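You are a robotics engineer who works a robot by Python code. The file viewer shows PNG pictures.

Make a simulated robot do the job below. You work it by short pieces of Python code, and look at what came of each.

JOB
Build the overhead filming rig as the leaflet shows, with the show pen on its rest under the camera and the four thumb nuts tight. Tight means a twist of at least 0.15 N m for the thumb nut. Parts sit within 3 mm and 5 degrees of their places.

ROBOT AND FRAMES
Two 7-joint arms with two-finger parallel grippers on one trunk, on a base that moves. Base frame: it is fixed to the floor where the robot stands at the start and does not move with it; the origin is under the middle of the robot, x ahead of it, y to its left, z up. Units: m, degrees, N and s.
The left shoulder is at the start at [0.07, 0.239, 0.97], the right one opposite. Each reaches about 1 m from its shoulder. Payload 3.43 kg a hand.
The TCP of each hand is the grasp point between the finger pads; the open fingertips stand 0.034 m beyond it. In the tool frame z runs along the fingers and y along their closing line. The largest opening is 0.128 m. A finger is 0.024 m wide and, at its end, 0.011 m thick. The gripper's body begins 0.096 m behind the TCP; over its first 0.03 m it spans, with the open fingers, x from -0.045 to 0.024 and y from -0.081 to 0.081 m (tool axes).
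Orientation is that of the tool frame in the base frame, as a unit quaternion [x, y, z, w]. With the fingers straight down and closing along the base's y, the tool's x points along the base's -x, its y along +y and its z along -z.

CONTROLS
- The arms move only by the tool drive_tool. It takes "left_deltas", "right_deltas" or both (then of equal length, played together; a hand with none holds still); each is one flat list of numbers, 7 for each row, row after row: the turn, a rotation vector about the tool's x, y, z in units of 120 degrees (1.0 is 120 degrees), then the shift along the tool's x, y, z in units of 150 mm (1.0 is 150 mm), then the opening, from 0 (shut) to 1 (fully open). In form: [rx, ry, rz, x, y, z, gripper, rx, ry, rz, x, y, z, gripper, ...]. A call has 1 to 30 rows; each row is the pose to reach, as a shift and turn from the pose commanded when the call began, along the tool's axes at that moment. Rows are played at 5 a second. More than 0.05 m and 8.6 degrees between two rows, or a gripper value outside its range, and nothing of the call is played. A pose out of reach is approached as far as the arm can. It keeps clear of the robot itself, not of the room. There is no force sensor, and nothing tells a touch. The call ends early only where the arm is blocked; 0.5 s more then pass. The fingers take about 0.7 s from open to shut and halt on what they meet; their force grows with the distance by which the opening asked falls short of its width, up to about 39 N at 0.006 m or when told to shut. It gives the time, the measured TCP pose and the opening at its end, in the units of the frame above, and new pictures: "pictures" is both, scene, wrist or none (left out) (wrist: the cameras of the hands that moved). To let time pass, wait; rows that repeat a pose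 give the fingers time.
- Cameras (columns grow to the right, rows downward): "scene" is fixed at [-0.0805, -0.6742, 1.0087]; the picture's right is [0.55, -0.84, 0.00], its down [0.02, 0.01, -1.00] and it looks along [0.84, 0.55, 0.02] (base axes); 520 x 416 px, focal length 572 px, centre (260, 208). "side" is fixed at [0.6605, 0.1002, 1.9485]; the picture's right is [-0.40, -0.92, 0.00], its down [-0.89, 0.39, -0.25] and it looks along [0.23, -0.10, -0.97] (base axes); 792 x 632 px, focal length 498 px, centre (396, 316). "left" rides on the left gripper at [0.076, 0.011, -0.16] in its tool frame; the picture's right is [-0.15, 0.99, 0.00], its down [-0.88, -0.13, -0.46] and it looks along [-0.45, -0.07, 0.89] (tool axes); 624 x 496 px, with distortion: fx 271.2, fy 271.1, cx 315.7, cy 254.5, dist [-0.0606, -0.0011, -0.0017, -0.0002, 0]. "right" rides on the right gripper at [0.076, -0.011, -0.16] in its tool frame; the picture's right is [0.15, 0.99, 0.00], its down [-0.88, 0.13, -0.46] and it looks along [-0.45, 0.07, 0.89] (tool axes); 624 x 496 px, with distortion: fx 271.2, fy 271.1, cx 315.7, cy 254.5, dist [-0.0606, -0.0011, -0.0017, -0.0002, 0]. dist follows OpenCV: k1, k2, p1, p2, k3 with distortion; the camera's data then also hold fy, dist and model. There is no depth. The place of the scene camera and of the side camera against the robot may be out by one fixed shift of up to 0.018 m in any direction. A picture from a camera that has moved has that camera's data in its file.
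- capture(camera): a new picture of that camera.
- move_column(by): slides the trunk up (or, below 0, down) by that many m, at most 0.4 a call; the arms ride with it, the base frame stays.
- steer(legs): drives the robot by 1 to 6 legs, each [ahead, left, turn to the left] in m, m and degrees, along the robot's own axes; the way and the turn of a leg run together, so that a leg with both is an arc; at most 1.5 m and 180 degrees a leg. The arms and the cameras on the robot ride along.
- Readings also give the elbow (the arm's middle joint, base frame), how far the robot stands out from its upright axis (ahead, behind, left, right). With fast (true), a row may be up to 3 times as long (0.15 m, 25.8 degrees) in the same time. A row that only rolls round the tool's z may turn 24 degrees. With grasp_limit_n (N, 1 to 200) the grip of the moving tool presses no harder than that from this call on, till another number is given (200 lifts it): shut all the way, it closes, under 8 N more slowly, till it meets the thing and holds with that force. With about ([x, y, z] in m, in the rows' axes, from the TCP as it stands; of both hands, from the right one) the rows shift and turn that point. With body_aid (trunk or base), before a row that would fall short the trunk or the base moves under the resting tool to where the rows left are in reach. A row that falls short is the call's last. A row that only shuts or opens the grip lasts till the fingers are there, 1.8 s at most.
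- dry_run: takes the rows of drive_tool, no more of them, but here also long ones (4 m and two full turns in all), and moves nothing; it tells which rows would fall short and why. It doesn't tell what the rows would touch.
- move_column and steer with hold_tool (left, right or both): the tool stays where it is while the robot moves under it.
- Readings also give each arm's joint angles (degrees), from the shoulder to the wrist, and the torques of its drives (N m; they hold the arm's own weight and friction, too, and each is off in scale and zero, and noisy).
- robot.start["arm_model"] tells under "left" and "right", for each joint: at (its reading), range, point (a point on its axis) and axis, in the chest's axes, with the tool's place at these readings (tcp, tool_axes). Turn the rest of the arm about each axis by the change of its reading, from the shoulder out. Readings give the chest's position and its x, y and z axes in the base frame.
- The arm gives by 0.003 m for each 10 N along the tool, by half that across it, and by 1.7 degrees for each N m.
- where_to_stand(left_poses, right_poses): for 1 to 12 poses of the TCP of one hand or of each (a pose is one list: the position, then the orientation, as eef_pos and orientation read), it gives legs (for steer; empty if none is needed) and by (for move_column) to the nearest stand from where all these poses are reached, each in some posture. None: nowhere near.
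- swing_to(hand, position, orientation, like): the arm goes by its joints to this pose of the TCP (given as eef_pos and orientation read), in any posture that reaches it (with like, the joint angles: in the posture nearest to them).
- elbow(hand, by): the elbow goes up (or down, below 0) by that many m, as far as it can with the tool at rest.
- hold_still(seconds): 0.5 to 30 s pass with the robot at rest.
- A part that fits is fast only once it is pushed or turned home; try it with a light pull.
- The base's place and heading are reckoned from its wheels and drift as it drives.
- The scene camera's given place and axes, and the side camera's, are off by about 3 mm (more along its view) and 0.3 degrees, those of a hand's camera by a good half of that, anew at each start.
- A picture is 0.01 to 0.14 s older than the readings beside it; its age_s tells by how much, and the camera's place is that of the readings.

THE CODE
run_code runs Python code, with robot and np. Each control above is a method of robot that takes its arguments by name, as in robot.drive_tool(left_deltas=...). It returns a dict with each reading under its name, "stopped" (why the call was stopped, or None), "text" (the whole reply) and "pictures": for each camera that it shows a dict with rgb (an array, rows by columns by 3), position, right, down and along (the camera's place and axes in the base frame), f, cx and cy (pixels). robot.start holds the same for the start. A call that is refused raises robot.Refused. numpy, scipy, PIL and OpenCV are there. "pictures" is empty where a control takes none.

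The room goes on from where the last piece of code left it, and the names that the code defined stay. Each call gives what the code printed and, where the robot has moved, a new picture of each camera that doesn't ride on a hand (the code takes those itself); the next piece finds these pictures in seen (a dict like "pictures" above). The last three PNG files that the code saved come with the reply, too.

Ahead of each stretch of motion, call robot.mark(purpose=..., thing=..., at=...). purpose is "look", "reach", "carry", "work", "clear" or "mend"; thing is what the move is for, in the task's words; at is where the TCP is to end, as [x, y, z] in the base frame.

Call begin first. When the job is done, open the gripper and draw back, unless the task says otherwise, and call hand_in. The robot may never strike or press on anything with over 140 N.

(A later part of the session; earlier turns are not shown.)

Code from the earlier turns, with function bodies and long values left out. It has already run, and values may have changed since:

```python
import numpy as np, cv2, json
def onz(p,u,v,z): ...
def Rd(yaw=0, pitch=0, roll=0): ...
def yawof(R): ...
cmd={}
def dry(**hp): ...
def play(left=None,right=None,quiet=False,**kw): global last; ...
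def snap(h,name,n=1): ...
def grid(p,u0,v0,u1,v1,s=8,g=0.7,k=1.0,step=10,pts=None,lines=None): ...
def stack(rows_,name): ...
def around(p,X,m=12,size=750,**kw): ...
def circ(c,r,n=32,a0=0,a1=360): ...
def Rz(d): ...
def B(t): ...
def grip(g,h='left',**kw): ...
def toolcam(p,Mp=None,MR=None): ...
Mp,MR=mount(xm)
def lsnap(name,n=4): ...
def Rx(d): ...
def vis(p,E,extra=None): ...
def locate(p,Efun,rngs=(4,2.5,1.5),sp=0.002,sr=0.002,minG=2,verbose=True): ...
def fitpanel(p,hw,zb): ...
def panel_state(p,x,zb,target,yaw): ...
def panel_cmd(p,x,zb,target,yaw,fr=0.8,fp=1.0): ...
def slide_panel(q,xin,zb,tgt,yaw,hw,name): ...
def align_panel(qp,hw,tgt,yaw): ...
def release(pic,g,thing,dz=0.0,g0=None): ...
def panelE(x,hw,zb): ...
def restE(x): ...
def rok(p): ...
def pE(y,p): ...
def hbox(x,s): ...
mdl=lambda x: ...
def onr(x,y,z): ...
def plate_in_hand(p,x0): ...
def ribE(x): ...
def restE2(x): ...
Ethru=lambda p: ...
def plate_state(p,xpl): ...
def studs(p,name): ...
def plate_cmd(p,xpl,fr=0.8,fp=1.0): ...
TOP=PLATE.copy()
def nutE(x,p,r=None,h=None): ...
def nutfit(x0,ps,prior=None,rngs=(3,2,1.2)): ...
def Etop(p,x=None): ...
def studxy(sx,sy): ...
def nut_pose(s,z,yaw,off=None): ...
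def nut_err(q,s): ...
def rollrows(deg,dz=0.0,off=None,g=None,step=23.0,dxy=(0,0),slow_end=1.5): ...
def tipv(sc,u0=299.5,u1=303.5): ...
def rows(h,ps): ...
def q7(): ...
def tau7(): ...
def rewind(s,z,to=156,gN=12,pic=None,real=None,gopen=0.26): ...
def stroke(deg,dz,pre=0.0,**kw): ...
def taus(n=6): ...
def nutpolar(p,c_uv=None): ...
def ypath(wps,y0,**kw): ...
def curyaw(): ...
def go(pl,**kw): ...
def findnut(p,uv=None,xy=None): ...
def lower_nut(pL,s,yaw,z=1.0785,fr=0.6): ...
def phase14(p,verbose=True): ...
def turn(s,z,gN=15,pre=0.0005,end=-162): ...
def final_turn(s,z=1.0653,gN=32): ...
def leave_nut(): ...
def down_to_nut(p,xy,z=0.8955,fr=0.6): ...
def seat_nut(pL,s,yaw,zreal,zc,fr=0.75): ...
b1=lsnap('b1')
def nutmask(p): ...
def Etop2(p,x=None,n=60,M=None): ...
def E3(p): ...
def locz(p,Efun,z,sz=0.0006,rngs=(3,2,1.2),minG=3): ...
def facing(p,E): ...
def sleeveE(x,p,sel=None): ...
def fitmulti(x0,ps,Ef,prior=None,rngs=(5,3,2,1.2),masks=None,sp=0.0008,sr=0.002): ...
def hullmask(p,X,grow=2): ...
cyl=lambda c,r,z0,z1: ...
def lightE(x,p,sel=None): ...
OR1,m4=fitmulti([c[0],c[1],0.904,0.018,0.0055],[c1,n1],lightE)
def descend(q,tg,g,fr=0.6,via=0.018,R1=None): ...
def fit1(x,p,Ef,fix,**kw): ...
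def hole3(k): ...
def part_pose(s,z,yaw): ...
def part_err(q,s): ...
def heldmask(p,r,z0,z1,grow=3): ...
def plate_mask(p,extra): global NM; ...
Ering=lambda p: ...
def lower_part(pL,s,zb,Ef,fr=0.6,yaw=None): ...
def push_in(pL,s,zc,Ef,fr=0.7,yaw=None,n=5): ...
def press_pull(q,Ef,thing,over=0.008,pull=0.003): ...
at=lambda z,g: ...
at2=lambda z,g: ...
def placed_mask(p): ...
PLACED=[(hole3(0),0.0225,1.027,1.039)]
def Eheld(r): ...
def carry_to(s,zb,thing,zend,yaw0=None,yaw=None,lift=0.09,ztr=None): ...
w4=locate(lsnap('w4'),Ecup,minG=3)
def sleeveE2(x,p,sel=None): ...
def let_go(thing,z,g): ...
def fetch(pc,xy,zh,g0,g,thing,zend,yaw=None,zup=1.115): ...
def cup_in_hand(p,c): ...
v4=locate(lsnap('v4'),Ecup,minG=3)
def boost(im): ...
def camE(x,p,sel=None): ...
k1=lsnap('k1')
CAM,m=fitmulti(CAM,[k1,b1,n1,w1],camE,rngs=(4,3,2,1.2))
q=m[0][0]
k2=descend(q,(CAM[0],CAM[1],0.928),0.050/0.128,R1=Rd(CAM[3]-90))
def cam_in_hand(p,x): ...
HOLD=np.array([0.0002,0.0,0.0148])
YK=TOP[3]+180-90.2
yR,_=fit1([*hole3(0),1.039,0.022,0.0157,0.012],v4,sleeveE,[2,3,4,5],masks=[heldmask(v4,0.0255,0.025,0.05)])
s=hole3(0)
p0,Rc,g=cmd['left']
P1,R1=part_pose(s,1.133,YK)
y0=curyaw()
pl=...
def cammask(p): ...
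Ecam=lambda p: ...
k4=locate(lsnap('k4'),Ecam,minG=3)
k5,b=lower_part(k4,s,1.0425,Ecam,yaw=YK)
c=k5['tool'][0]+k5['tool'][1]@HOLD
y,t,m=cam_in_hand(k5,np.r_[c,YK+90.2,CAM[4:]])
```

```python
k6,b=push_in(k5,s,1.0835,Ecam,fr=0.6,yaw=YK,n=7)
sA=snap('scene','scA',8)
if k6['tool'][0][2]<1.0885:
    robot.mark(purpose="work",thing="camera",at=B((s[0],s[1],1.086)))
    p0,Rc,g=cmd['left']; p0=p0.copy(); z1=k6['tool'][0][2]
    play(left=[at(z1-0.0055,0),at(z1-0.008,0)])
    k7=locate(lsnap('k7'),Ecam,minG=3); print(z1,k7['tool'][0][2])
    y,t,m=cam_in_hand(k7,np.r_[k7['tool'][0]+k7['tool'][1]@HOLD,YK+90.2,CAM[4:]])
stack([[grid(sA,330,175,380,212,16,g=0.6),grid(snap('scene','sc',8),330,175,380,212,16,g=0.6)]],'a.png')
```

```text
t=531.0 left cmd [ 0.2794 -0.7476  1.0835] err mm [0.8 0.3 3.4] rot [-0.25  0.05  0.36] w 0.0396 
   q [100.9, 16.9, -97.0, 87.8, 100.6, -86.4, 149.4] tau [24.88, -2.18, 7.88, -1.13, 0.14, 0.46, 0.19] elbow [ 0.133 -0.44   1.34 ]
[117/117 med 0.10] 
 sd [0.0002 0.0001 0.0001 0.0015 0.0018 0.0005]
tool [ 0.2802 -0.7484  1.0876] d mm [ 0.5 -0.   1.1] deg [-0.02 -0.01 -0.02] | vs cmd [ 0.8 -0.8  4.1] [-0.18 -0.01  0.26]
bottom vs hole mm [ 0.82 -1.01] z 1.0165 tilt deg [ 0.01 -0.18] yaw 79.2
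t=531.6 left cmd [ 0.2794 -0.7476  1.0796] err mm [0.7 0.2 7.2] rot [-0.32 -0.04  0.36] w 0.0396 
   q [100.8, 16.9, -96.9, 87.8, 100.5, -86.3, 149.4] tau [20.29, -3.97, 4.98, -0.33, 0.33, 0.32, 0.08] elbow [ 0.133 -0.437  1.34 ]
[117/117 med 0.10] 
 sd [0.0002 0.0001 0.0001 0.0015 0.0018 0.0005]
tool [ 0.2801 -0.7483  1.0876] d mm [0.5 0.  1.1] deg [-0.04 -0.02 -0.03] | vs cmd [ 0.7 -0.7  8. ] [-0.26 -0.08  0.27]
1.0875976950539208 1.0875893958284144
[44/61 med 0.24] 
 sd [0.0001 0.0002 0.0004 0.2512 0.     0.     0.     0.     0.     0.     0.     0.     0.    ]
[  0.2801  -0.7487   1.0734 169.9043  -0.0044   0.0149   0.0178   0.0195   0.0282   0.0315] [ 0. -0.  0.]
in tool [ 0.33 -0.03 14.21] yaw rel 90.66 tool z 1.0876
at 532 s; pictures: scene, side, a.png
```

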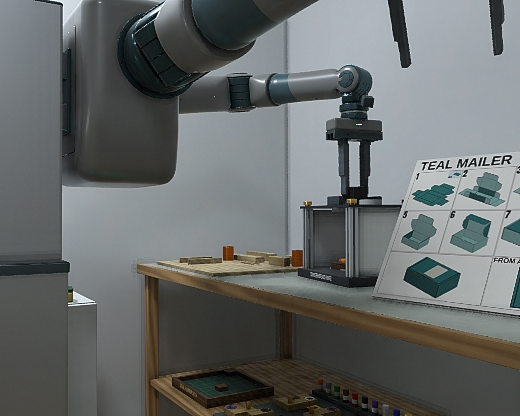

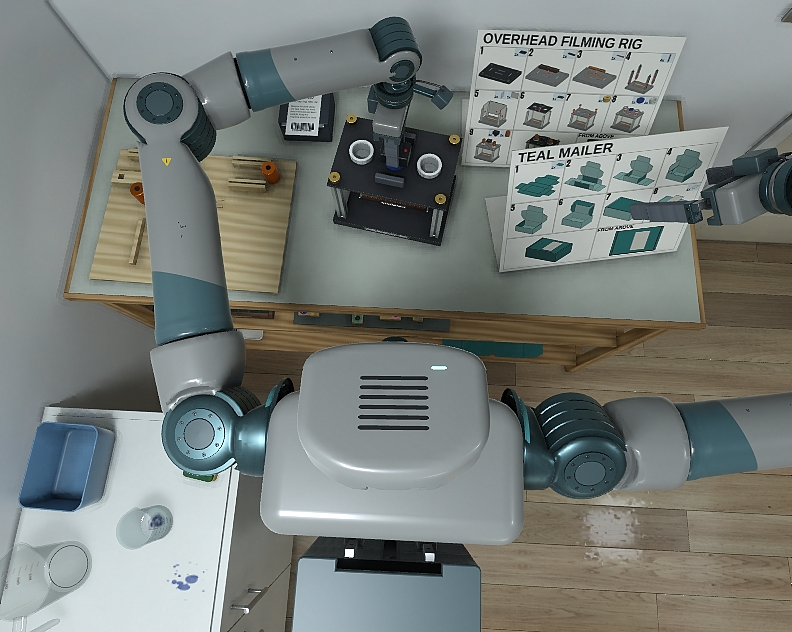

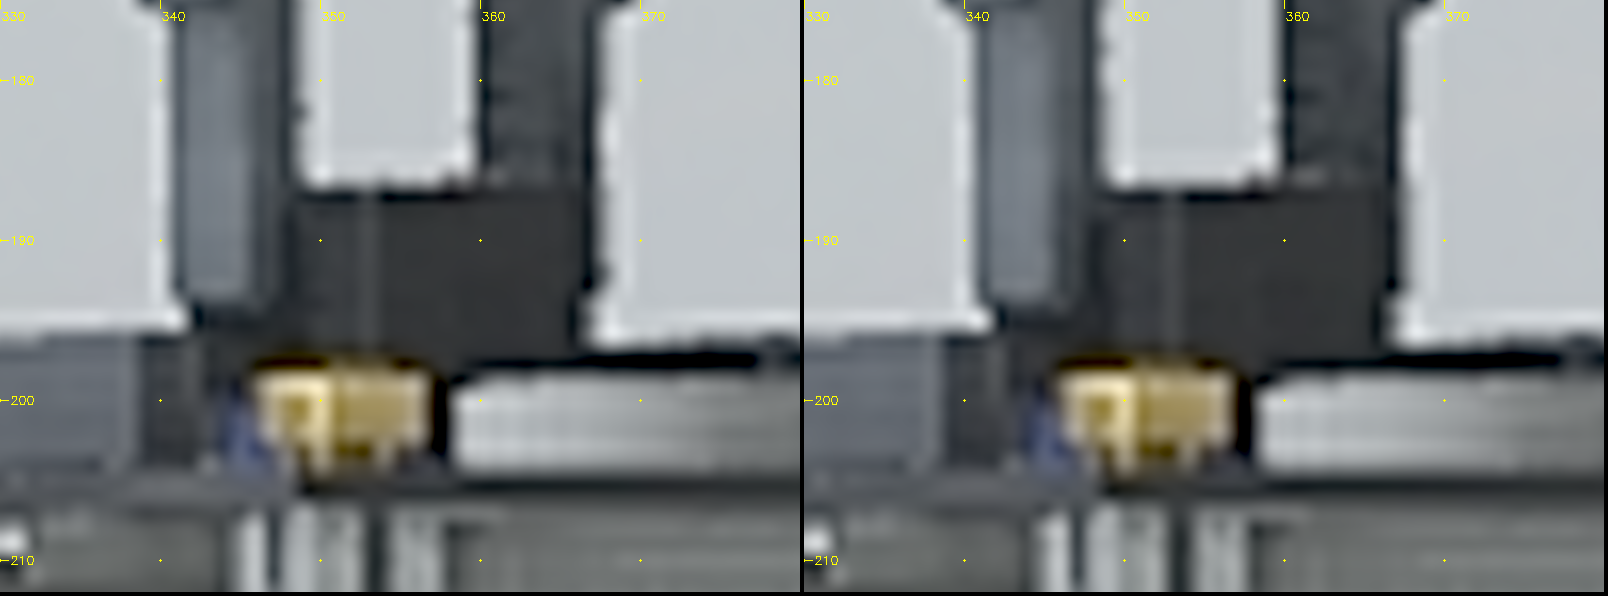

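```python
z1=k7['tool'][0][2]; pq=p0+[-0.0002,0.0003,0]; Rq=Rz(-0.5)@Rc
play(left=[(np.array([pq[0],pq[1],z]),Rq,0) for z in(z1-0.004,z1-0.001,z1+0.0008)])
k8=locate(lsnap('k8'),Ecam,minG=3); part_err(k8,s)
y,t,m=cam_in_hand(k8,np.r_[k8['tool'][0]+k8['tool'][1]@HOLD,YK+90.2,CAM[4:]]); print((y[:2]-s)*1000,y[3]-180-TOP[3])
c=onz(b1,226.5,239,0.9039); print(c)
OR2,m=fitmulti([c[0],c[1],0.9034,0.0177,0.0062],[b1,k1],lightE,masks=[hullmask(b1,np.array([(a,l,z) for a in(0.29,0.309) for l in(-0.34,-0.45) for z in(0.858,0.88)])),None],prior=lambda x:np.r_[(x[2]-0.9034)/0.0003,(x[3]-0.0177)/0.0002])
stack([[around(p,E[:,:3],m=10,size=500,step=0) for p,E in m]],'a.png')
```

```text
t=533.0 left cmd [ 0.2792 -0.7473  1.0884] err mm [ 0.8 -0.5  0.5] rot [-0.25  0.05  0.3 ] w 0.0396 
   q [101.0, 17.1, -96.7, 88.2, 100.5, -86.5, 149.2] tau [32.57, -0.24, 12.81, -2.58, 0.0, 0.17, 0.05] elbow [ 0.129 -0.439  1.337]
[118/118 med 0.10] 
 sd [0.0002 0.0001 0.0001 0.0015 0.0018 0.0005]
tool [ 0.2796 -0.7479  1.0886] d mm [ 0.2 -0.2  0.1] deg [-0.06 -0.02 -0.04] | vs cmd [ 0.4 -0.6  0.2] [-0.15 -0.07  0.3 ]
bottom vs hole mm [ 0.26 -0.46] z 1.0175 tilt deg [ 0.07 -0.15] yaw 78.8
[47/61 med 0.18] 
 sd [0.0001 0.0001 0.0004 0.251  0.     0.     0.     0.     0.     0.     0.     0.     0.    ]
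[  0.2796  -0.7482   1.0743 169.4293  -0.0044   0.0149   0.0178   0.0195   0.0282   0.0315] [0. 0. 0.]
in tool [ 0.28 -0.02 14.26] yaw rel 90.66 tool z 1.0886
[ 0.1977 -0.3995] 0.2592631800594223
[ 0.3265 -0.4472  0.9039]
[28/28 med 0.19] [19/19 med 0.19] 
 sd [0.0006 0.0006 0.0003 0.0001 0.0001 0.0006 0.0006 0.0007 0.0006 0.0006 0.0007]
[ 0.3256 -0.4474  0.9035  0.0178  0.0062] [-0.2 -0.2 -0.1  0.2  0.2 -0.1]
at 533 s; pictures: scene, side, a.png
```

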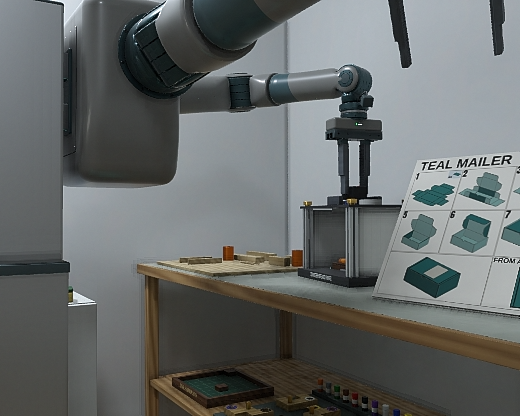

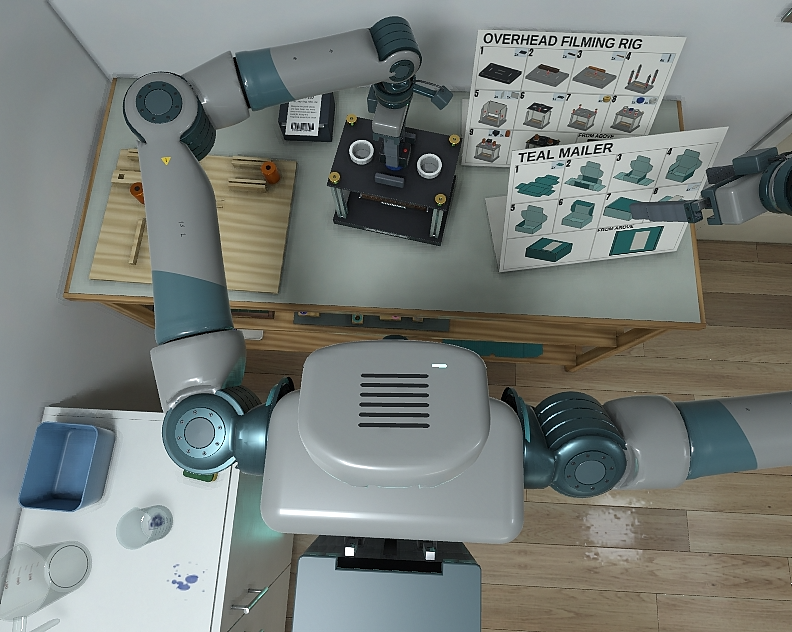

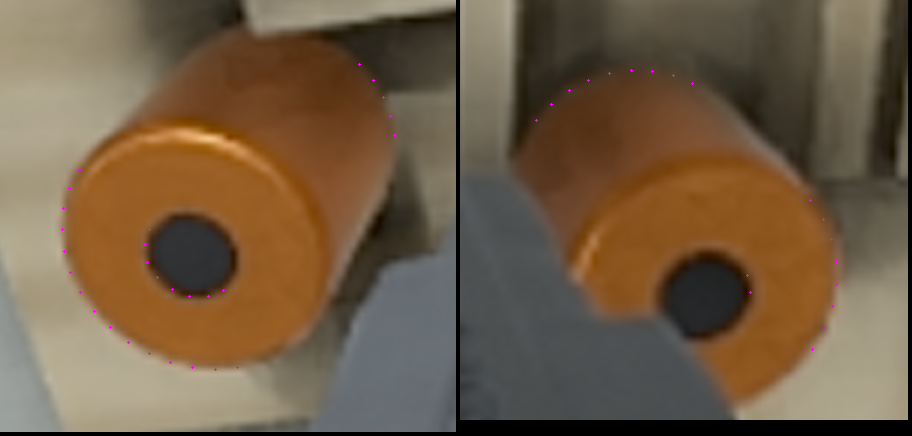

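```python
robot.mark(purpose="carry",thing="camera",at=B((s[0],s[1],1.0875)))
play(left=[(np.array([pq[0],pq[1],1.0866]),Rq,0)],quiet=True)
pc=let_go("camera",1.087,0.051/0.128)
CAMP=np.array([(x,y_,z) for x in(-0.02,0.02) for y_ in(-0.029,0.029) for z in(0.012,0.047)])@Rz(TOP[3]).T+TOP[:3]
G_L=0.049/0.128; YL=79.0
fetch(pc,OR2[:2],0.965,0.051/0.128,G_L,"light",0.924,yaw=YL,zup=1.132)
o1=lsnap('o1')
def lightE2(x,p,sel=None):
    A=circ((x[0],x[1],x[2]-0.0007),x[3]-0.0003,48); C=circ((x[0],x[1],x[2]+0.0005),x[4],20)
    E=np.vstack([A,C])
    if sel is None: return np.r_[facing(p,A)<0.002,facing(p,C)<0.02]&vis(p,E)
    return E[sel]
y,m=fit1(OR2,o1,lightE2,[2,3,4])
stack([[around(o1,m[0][1][:,:3],m=70,size=800)]],'a.png')
```

```text
12
every row is in reach
t=537.6 left cmd [ 0.3256 -0.4474  0.965 ] err mm [-1.   1.5 -2.6] rot [-0.18  0.14  0.18] w 0.0495 
   q [90.8, 44.5, -101.7, 84.9, 91.8, -78.8, 119.6] tau [29.47, -0.85, 11.5, -0.96, -0.14, 0.1, 0.15] elbow [ 0.049 -0.257  1.268]
[39/41 med 0.30] 
 sd [0.0001 0.0001 0.0001 0.0001 0.0001 0.     0.     0.    ]
[ 0.3251 -0.4476  0.9035  0.018   0.0062] [ 0. -0. -0.]
in tool [ 0.48 -1.2  58.39] tool z 0.9619
at 538 s; pictures: scene, side, a.png
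```

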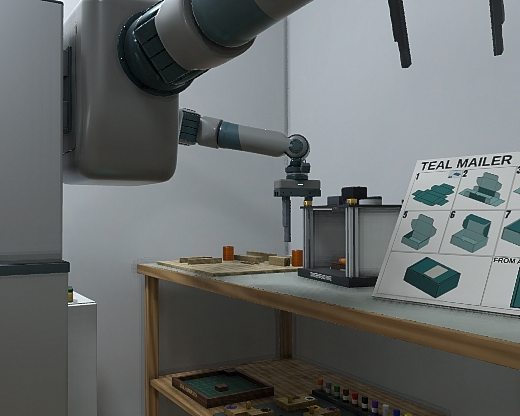

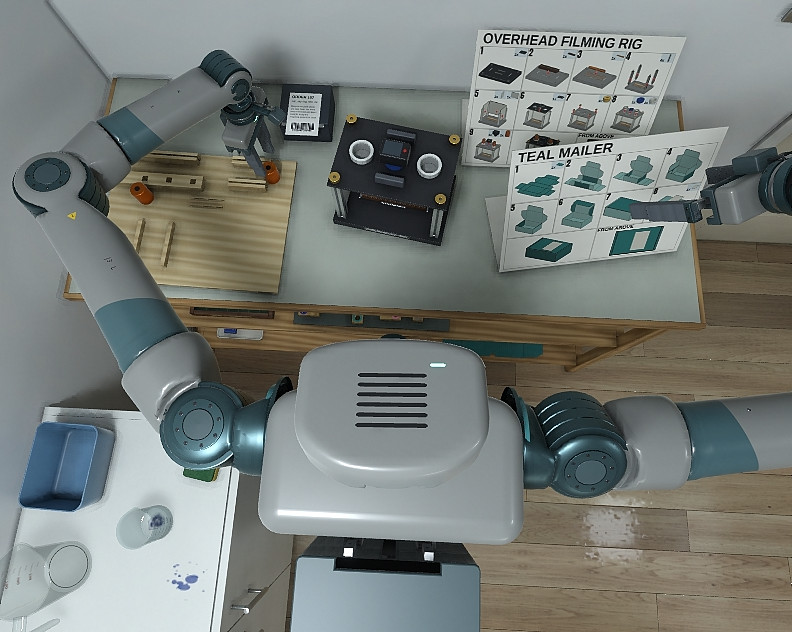

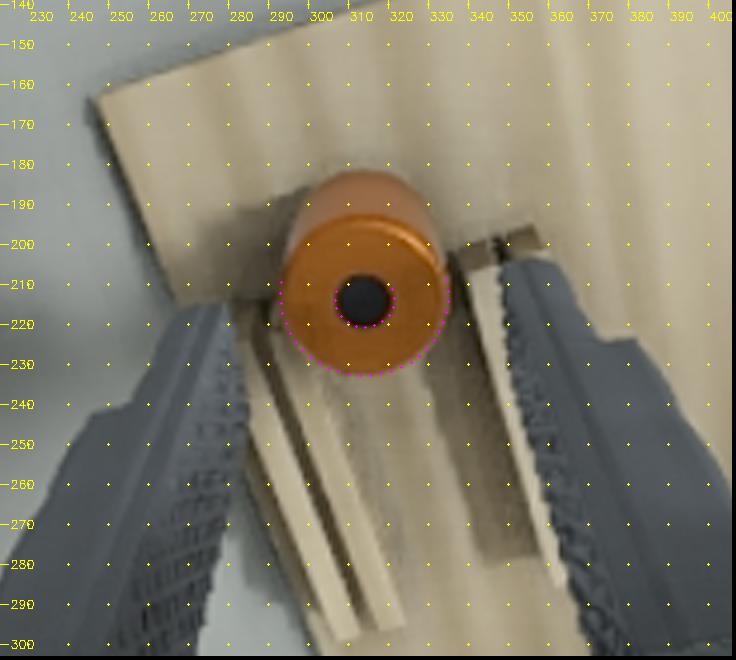

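```python
def lightE3(x,p,sel=None):
    """a,l,ztop,R,r button,height"""
    A=circ((x[0],x[1],x[2]-0.0007),x[3]-0.0003,48); C=circ((x[0],x[1],x[2]+0.0005),x[4],20); D=circ((x[0],x[1],x[2]-x[5]+0.0005),x[3],48)
    E=np.vstack([A,C,D])
    if sel is None: return np.r_[facing(p,A)<-0.03,facing(p,C)<0.02,facing(p,D)>0.02]&vis(p,E)
    return E[sel]
def light_in_hand(p,c):
    x=np.r_[c,0.018,0.0062,0.0455]; y,m=fitmulti(x,[p],lightE3,prior=lambda y:(y-x)[2:]/[3e-4,1e-4,1e-4,2e-4],sp=1e-5,rngs=(3,2,1.2))
    t=p['tool'][1].T@(y[:3]-p['tool'][0]); print('in tool',(t*1000).round(2),'tool z',p['tool'][0][2].round(4)); return y,t,m
def take_light(p,y):
    a=descend(p,(y[0],y[1],0.9235),0.046/0.128)
    y,t,m=light_in_hand(a,np.r_[y[:2],0.9035])
    assert abs(t[0])<0.004 and abs(t[1])<0.003 and 0.017<t[2]<0.024
    grip(0.0,grasp_limit_n=28); b=lsnap('_g'); y,t,m=light_in_hand(b,np.r_[y[:2],0.9035])
    assert 0.033<b['w']<0.038
    return b,t,m
o3,t,m=take_light(o1,y)
HOLD=t.copy(); HH=0.0455
cup=[cup_in_hand(k,np.r_[hole3(-1),1.0395]) for k in ()]
yc,_=fitmulti(np.r_[hole3(-1),1.0392,0.025,0.0196,0.012],[k4],sleeveE,prior=lambda x:(x[2:]-[1.0392,0.025,0.0196,0.012])/[3e-4,1e-4,1e-4,1e-4],sp=1e-5); print((yc[:2]-hole3(-1))*1000)
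sR=yc[:2].copy(); s=sR
carry_to(s,1.066,"light",1.081,yaw=YL,lift=0.10,ztr=1.092)
Elight=lambda p:Etop2(p,M=plate_mask(p,heldmask(p,0.0185,HOLD[2],HOLD[2]+HH))|placed_mask(p)|hullmask(p,CAMP,2))
o4=locate(lsnap('o4'),Elight,minG=3); b=part_err(o4,s)
stack([[around(o3,m[0][1][:,:3],m=25,size=500),grid(o4,180,100,450,330,3,pts=np.vstack([o4['E'][:,:3],circ((s[0],s[1],1.039),0.025,40)[:,:3]]),step=20)]],'a.png')
```

```text
t=539.1 left cmd [ 0.3251 -0.4476  0.9235] err mm [-0.1  0.5  0.6] rot [-0.2   0.3   0.09] w 0.0461 
   q [87.1, 43.6, -101.9, 83.3, 89.7, -75.9, 119.4] tau [27.99, -0.87, 10.82, -0.95, -0.2, 0.18, 0.14] elbow [ 0.054 -0.261  1.242]
[46/49 med 0.12] 
 sd [0.0001 0.0001 0.0003 0.0001 0.0001 0.0002 0.     0.     0.    ]
[ 0.3255 -0.4467  0.9033  0.0178  0.0062  0.0454] [ 0. -0.  0.]
in tool [-1.73 -0.58 20.37] tool z 0.9237
t=540.1 left cmd [ 0.3251 -0.4476  0.9235] err mm [-0.   0.5  0.5] rot [-0.25  0.05  0.09] w 0.0345 
   q [87.1, 43.7, -101.8, 83.5, 89.6, -75.7, 119.5] tau [28.93, -0.91, 11.71, -1.13, 0.0, 0.16, 0.12] elbow [ 0.05  -0.26   1.243]
[42/42 med 0.20] 
 sd [0.0001 0.0001 0.0003 0.0001 0.0001 0.0002 0.     0.     0.    ]
[ 0.3252 -0.4475  0.9033  0.0178  0.0062  0.0455] [ 0. -0.  0.]
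in tool [-1.67 -0.05 19.74] tool z 0.923
[36/36 med 0.09] 
 sd [0.0001 0.0001 0.0003 0.     0.0001 0.0001 0.     0.     0.    ]
[ 0.2668 -0.818   1.0393  0.0251  0.0196  0.012 ] [ 0. -0. -0.]
[0.9614 0.5993]
15
every row is in reach
t=543.6 left cmd [ 0.2664 -0.8196  1.1312] err mm [ 1.3 -0.4  2.6] rot [-0.18  0.14  0.18] w 0.0345 
   q [104.5, 8.2, -95.3, 81.9, 104.6, -88.6, 152.2] tau [30.94, 0.04, 11.63, -3.37, -0.22, 0.26, 0.13] elbow [ 0.138 -0.504  1.371]
[99/99 med 0.19] 
 sd [0.0003 0.0002 0.0002 0.0019 0.002  0.0008]
tool [ 0.268  -0.8203  1.134 ] d mm [0.2 0.8 1. ] deg [ 0.02  0.   -0.02] | vs cmd [ 1.6 -0.6  2.7] [-0.13  0.1   0.16]
bottom vs hole mm [ 1.46 -0.77] z 1.0687 tilt deg [-0.1  -0.13] yaw 79.2
at 544 s; pictures: scene, side, a.png
```

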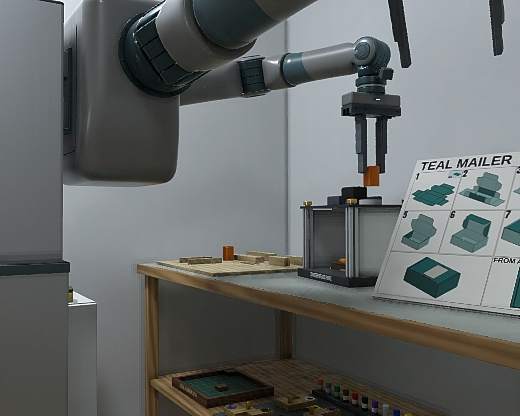

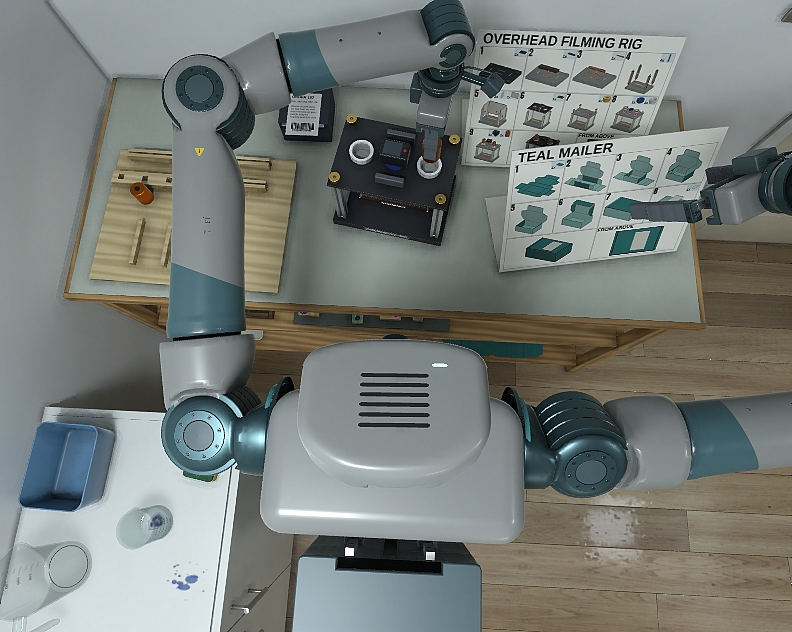

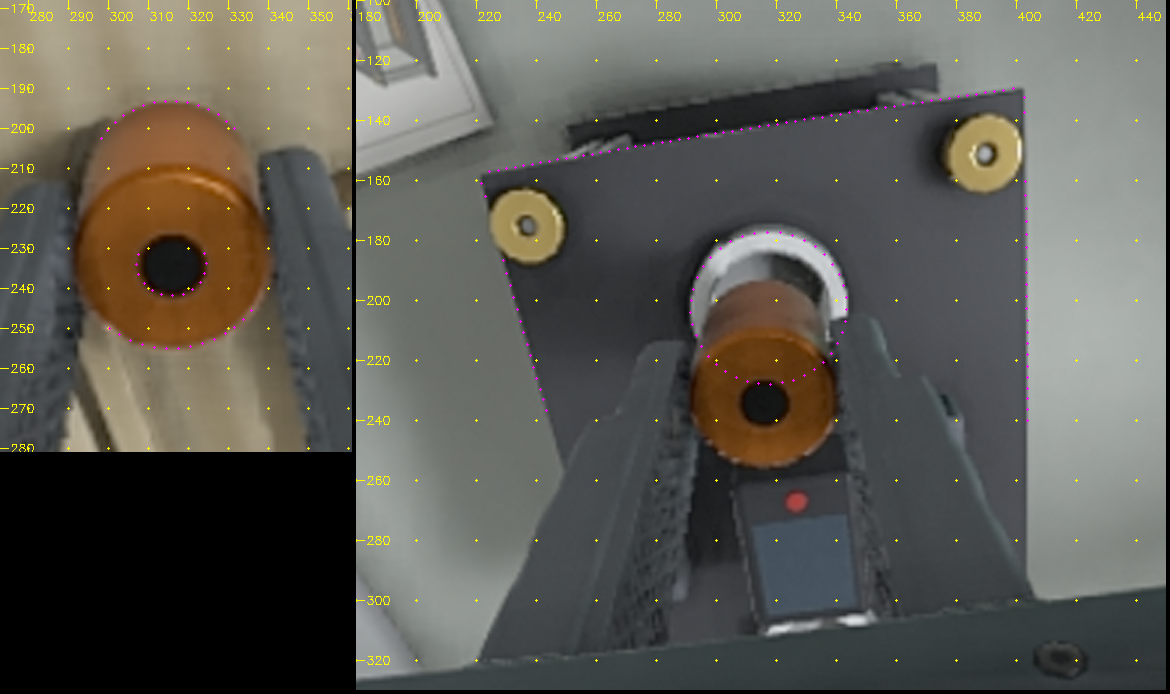

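```python
HOLD[2]=0.020
o5,b=lower_part(o4,s,1.0425,Elight,yaw=YL)
y,t,m=light_in_hand(o5,o5['tool'][0]+o5['tool'][1]@HOLD)
ims=[grid(o5,270,170,365,265,7,pts=circ((s[0],s[1],1.039),0.025,40)[:,:3],step=20)]
if np.linalg.norm(b[:2]-s)<0.0016:
    o6,b=push_in(o5,s,1.0795,Elight,fr=0.6,yaw=YL,n=7)
    ims+=[grid(o6,270,170,365,265,7,pts=circ((s[0],s[1],1.039),0.025,40)[:,:3],step=20),grid(snap('scene','sc',8),345,178,395,215,12,g=0.6)]
stack([ims],'a.png')
```

```text
t=544.9 left cmd [ 0.2664 -0.8196  1.108 ] err mm [-0.1 -0.3 -0.9] rot [-0.18  0.14  0.18] w 0.0345 
   q [102.4, 8.5, -96.2, 83.1, 102.7, -87.0, 153.0] tau [30.84, 0.9, 11.73, -2.67, -0.17, 0.19, 0.16] elbow [ 0.141 -0.501  1.352]
[94/96 med 0.30] 
 sd [0.0002 0.0002 0.0002 0.0019 0.002  0.0008]
tool [ 0.2672 -0.82    1.1069] d mm [0.9 0.6 0.4] deg [ 0.03  0.   -0.02] | vs cmd [ 0.8 -0.3 -1.1] [-0.02  0.12  0.13]
bottom vs hole mm [ 0.63 -0.36] z 1.0414 tilt deg [-0.12 -0.02] yaw 79.1
[42/42 med 0.12] 
 sd [0.0001 0.0001 0.0003 0.0001 0.0001 0.0002 0.     0.     0.    ]
[ 0.2676 -0.8179  1.0868  0.018   0.0061  0.0455] [ 0. -0.  0.]
in tool [-2.16  0.02 20.08] tool z 1.1069
t=547.1 left cmd [ 0.2664 -0.8196  1.0795] err mm [-1.4 -0.2  1. ] rot [-0.27  0.21  0.18] w 0.0345 
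   q [100.3, 8.7, -97.1, 84.2, 100.8, -85.3, 153.8] tau [31.49, 1.15, 11.52, -2.9, -0.08, 0.16, 0.14] elbow [ 0.142 -0.501  1.338]
[91/93 med 0.21] 
 sd [0.0002 0.0001 0.0001 0.0019 0.002  0.0007]
tool [ 0.2654 -0.8198  1.0805] d mm [0.7 0.7 0.5] deg [-0.04  0.03 -0.19] | vs cmd [-1.  -0.2  1. ] [-0.17  0.12  0.03]
bottom vs hole mm [-1.16 -0.36] z 1.015 tilt deg [-0.11 -0.17] yaw 79.0
at 547 s; pictures: scene, side, a.png
```

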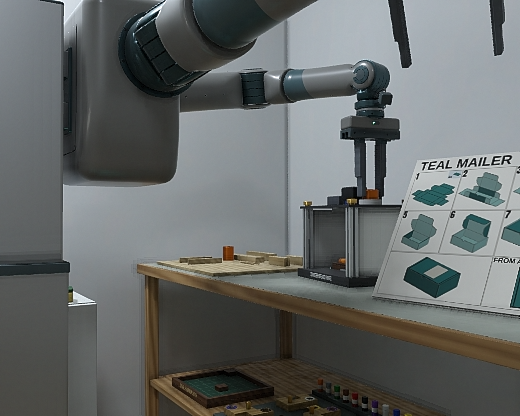

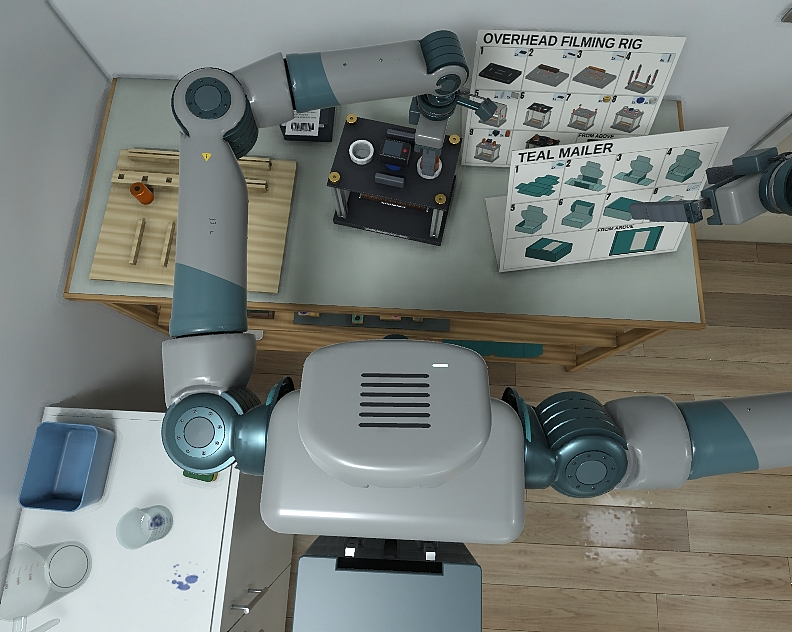

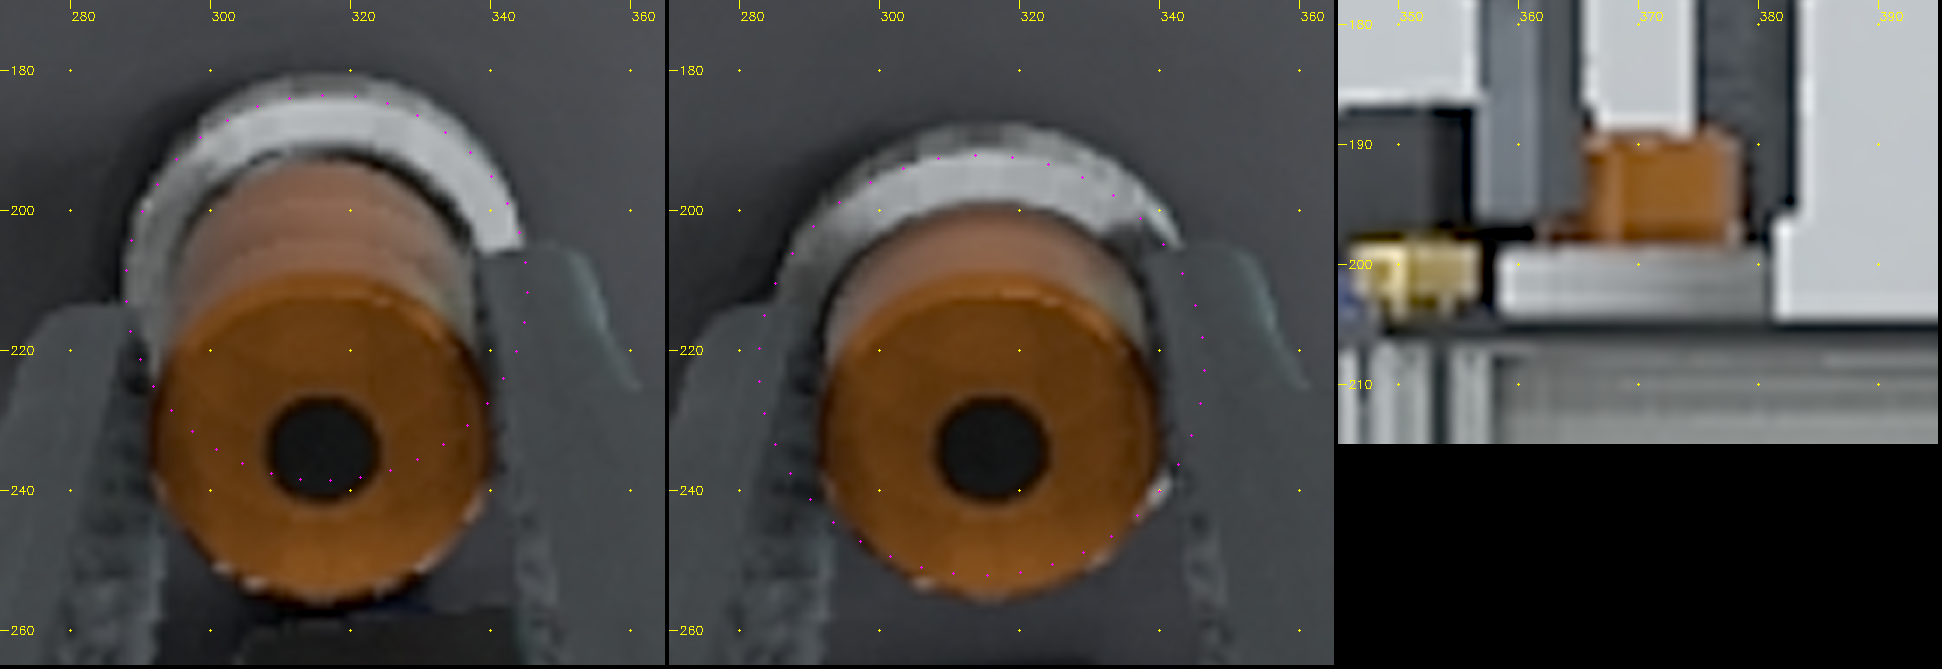

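```python
robot.mark(purpose="work",thing="light",at=B((s[0],s[1],1.080)))
p0,Rc,g=cmd['left']; p0=p0.copy()
play(left=[at(1.0765,0),at(1.0735,0)])
o7=locate(lsnap('o7'),Elight,minG=3); part_err(o7,s)
stack([[grid(o7,270,170,365,265,7,step=20),grid(snap('scene','sc',8),345,178,395,215,14,g=0.6)]],'a.png')
```

```text
t=547.7 left cmd [ 0.2664 -0.8196  1.0735] err mm [-1.3 -0.   6.2] rot [-0.11  0.23  0.18] w 0.0345 
   q [100.2, 8.5, -97.1, 83.8, 100.7, -85.4, 153.6] tau [25.65, -1.9, 8.83, -1.78, -0.17, 0.52, 0.17] elbow [ 0.14  -0.5    1.336]
[91/93 med 0.22] 
 sd [0.0002 0.0001 0.0001 0.0019 0.002  0.0007]
tool [ 0.2657 -0.8201  1.0798] d mm [1.1 0.6 0.5] deg [0.   0.   0.02] | vs cmd [-0.8 -0.5  6.3] [0.03 0.07 0.11]
bottom vs hole mm [-0.88 -0.43] z 1.0143 tilt deg [-0.07  0.03] yaw 79.1
at 548 s; pictures: scene, side, a.png
```

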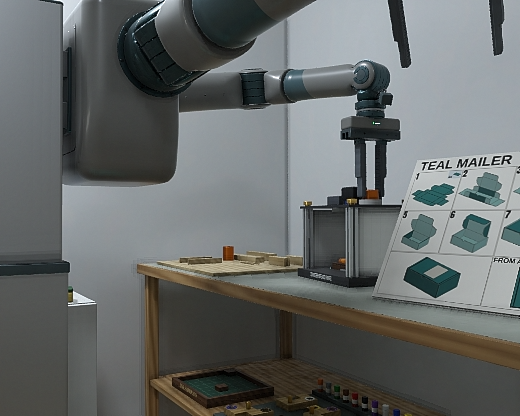

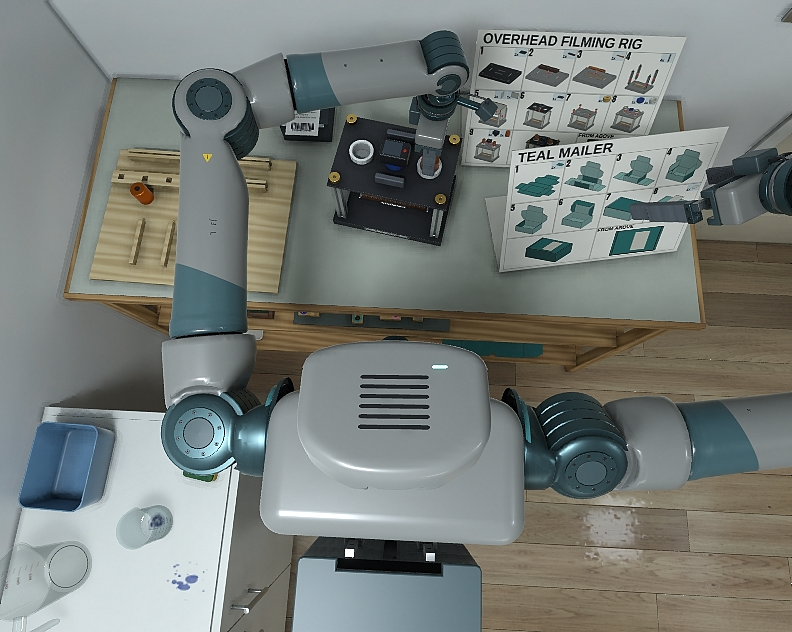

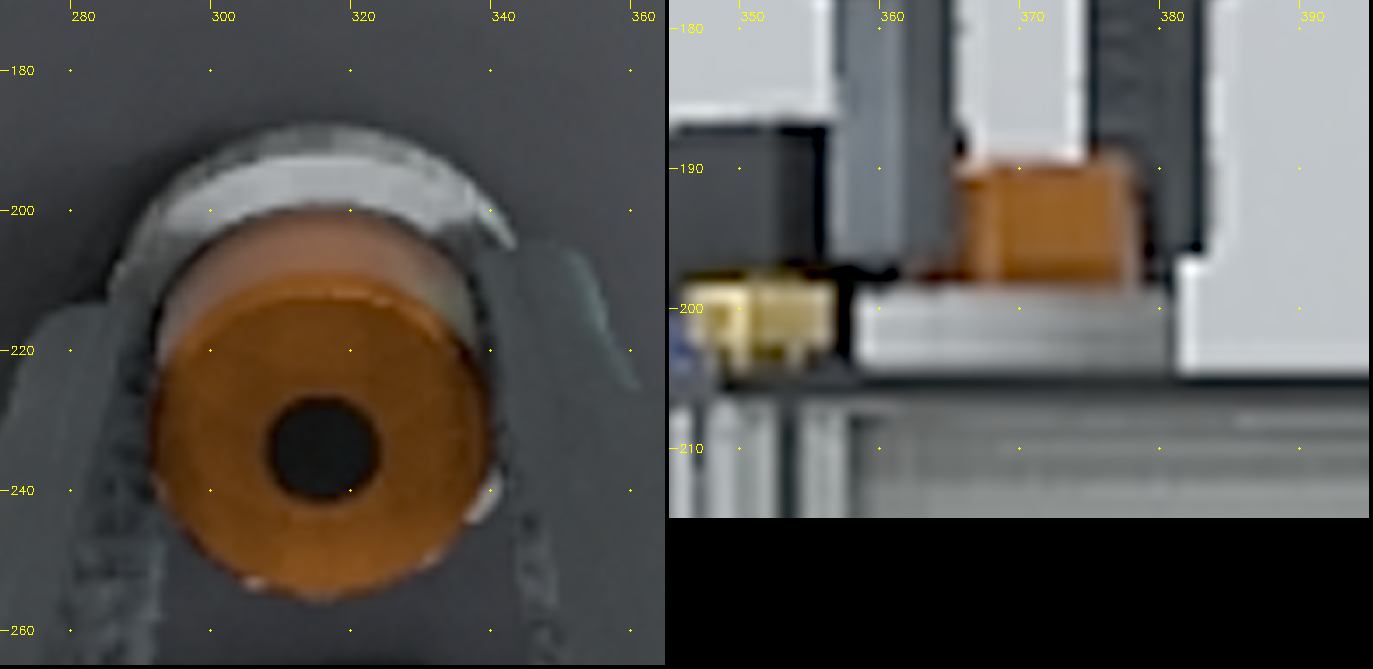

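```python
pc=let_go("light",1.0795,0.047/0.128)
PLACED.append((hole3(-1),0.0185,1.039,1.0605))
robot.mark(purpose="reach",thing="light",at=B((OR1[0],OR1[1],0.924)))
pl=ypath([((pc[0],pc[1],1.135),YL,0.047/0.128),((0.263,-0.53,1.13),YL,G_L),((OR1[0],OR1[1]-0.015,1.01),YL,G_L),((OR1[0],OR1[1],0.965),YL,G_L)],curyaw(),v=0.044,w=8.4,blend=0.02)
print(len(pl),[r[0].round(3).tolist() for r in pl[:5]]); dry(left=pl); go(pl)
u1=lsnap('u1')
y,t,m=light_in_hand(u1,OR1[:3])
stack([[around(u1,m[0][1][:,:3],m=70,size=700)]],'a.png')
```

```text
20 [[0.266, -0.82, 1.093], [0.266, -0.814, 1.129], [0.266, -0.778, 1.134], [0.265, -0.736, 1.134], [0.265, -0.695, 1.133]]
every row is in reach
t=553.2 left cmd [ 0.2596 -0.1499  0.965 ] err mm [-1.1  1.3  0. ] rot [-0.16 -0.02  0.02] w 0.049 
   q [91.0, 66.2, -102.8, 71.1, 94.4, -78.8, 83.7] tau [21.46, -1.31, 10.59, -0.49, -0.09, 0.27, 0.14] elbow [-0.076 -0.152  1.266]
[48/48 med 0.11] 
 sd [0.0001 0.0001 0.0003 0.0001 0.0001 0.0002 0.     0.     0.    ]
[ 0.258  -0.1498  0.9034  0.018   0.0062  0.0455] [ 0. -0.  0.]
in tool [ 0.91 -0.59 60.98] tool z 0.9644
at 553 s; pictures: scene, side, a.png
```

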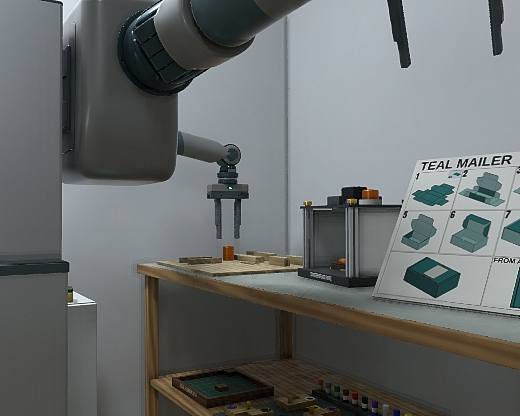

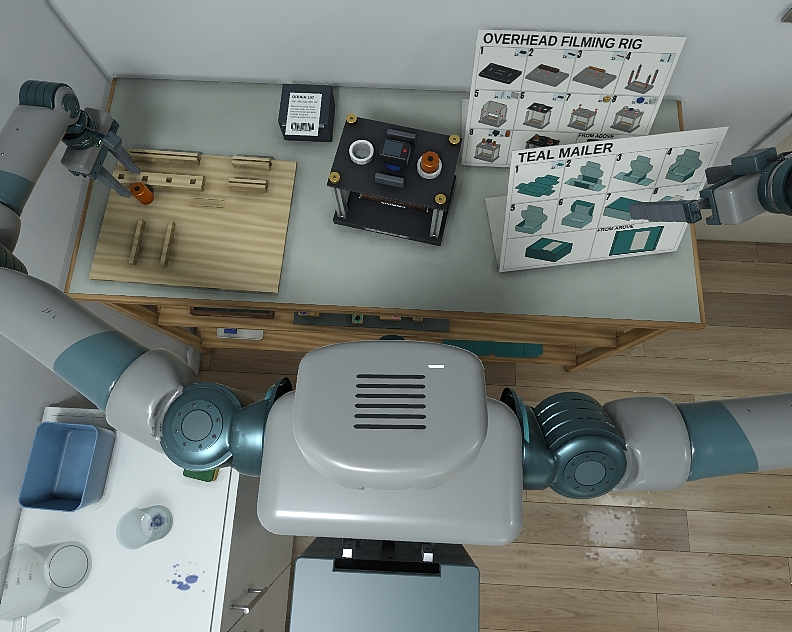

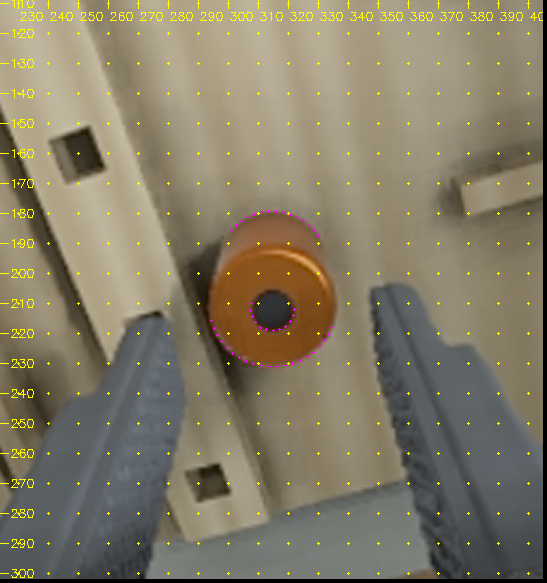

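```python
u3,t,m=take_light(u1,y)
HOLD=t.copy(); HH=0.0455
s=hole3(1)+[0.0005,0.0002]
carry_to(s,1.064,"light",1.080,yaw=YL,lift=0.08,ztr=1.075)
u4=locate(lsnap('u4'),Elight,minG=3)
yy,t,m=light_in_hand(u4,u4['tool'][0]+u4['tool'][1]@HOLD); HOLD=(HOLD+t)/2
M=heldmask(u4,0.0185,HOLD[2],HOLD[2]+HH)|hullmask(u4,CAMP,2)
yc,mc=fitmulti(np.r_[s,1.0392,0.025,0.0196,0.012],[u4],sleeveE,masks=[M],prior=lambda x:(x[2:]-[1.0392,0.025,0.0196,0.012])/[2e-4,5e-5,1e-4,1e-4],sp=1e-5,rngs=(2,1.2)); print((yc[:2]-hole3(1))*1000)
b=part_err(u4,yc[:2])
stack([[grid(u4,170,0,450,270,4,pts=np.vstack([u4['E'][:,:3],circ((yc[0],yc[1],1.039),0.025,40)[:,:3]]),step=20)]],'a.png')
```

```text
t=554.8 left cmd [ 0.258  -0.1498  0.9235] err mm [ 1.7  0.1 -1.5] rot [-0.16 -0.02 -0.02] w 0.0457 
   q [86.3, 65.1, -102.5, 69.5, 94.3, -74.5, 83.2] tau [22.37, 1.74, 10.46, -1.4, -0.15, 0.26, 0.22] elbow [-0.072 -0.157  1.248]
[49/51 med 0.18] 
 sd [0.0001 0.0001 0.0003 0.0001 0.0001 0.0002 0.     0.     0.    ]
[ 0.2585 -0.1497  0.9033  0.0179  0.0061  0.0454] [ 0. -0.  0.]
in tool [ 0.29  0.13 18.44] tool z 0.9217
t=555.9 left cmd [ 0.258  -0.1498  0.9235] err mm [ 2.  -0.2 -1.5] rot [-0.18  0.14 -0.02] w 0.0349 
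   q [86.3, 65.0, -102.5, 69.4, 94.3, -74.6, 83.2] tau [22.38, 1.03, 10.77, -2.01, -0.06, 0.15, -0.03] elbow [-0.07  -0.16   1.248]
[41/42 med 0.17] 
 sd [0.0001 0.0001 0.0003 0.0001 0.0001 0.0002 0.     0.     0.    ]
[ 0.2592 -0.1505  0.9033  0.0179  0.0061  0.0454] [ 0. -0.  0.]
in tool [ 0.21 -0.12 18.22] tool z 0.9216
16
every row is in reach
t=559.7 left cmd [ 0.2934 -0.6766  1.1277] err mm [ 4.  -2.4  0.2] rot [-0.09  0.07  0.02] w 0.0349 
   q [104.0, 23.7, -96.4, 87.6, 102.8, -89.7, 142.5] tau [30.94, -2.53, 12.12, -3.23, -0.09, 0.22, 0.16] elbow [ 0.114 -0.392  1.361]
[91/91 med 0.10] 
 sd [0.0005 0.002  0.0001 0.0013 0.002  0.0005]
tool [ 0.2976 -0.6794  1.1283] d mm [ 0.6 -0.1  0.6] deg [ 0.05 -0.01 -0.03] | vs cmd [ 4.2 -2.8  0.6] [0.01 0.12 0.09]
[43/44 med 0.10] 
 sd [0.0001 0.0001 0.0003 0.0001 0.0001 0.0002 0.     0.     0.    ]
[ 0.2975 -0.6796  1.1099  0.0178  0.0062  0.0455] [ 0. -0.  0.]
in tool [ 0.18  0.01 18.42] tool z 1.1283
[16/23 med 0.26] 
 sd [0.0001 0.0002 0.0002 0.     0.0001 0.0001 0.     0.     0.    ]
[ 0.2934 -0.677   1.0392  0.025   0.0197  0.012 ] [ 0. -0.  0.]
[ 0.4658 -0.0431]
bottom vs hole mm [ 4.09 -2.54] z 1.0645 tilt deg [-0.12  0.01] yaw 79.1
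at 560 s; pictures: scene, side, a.png
```

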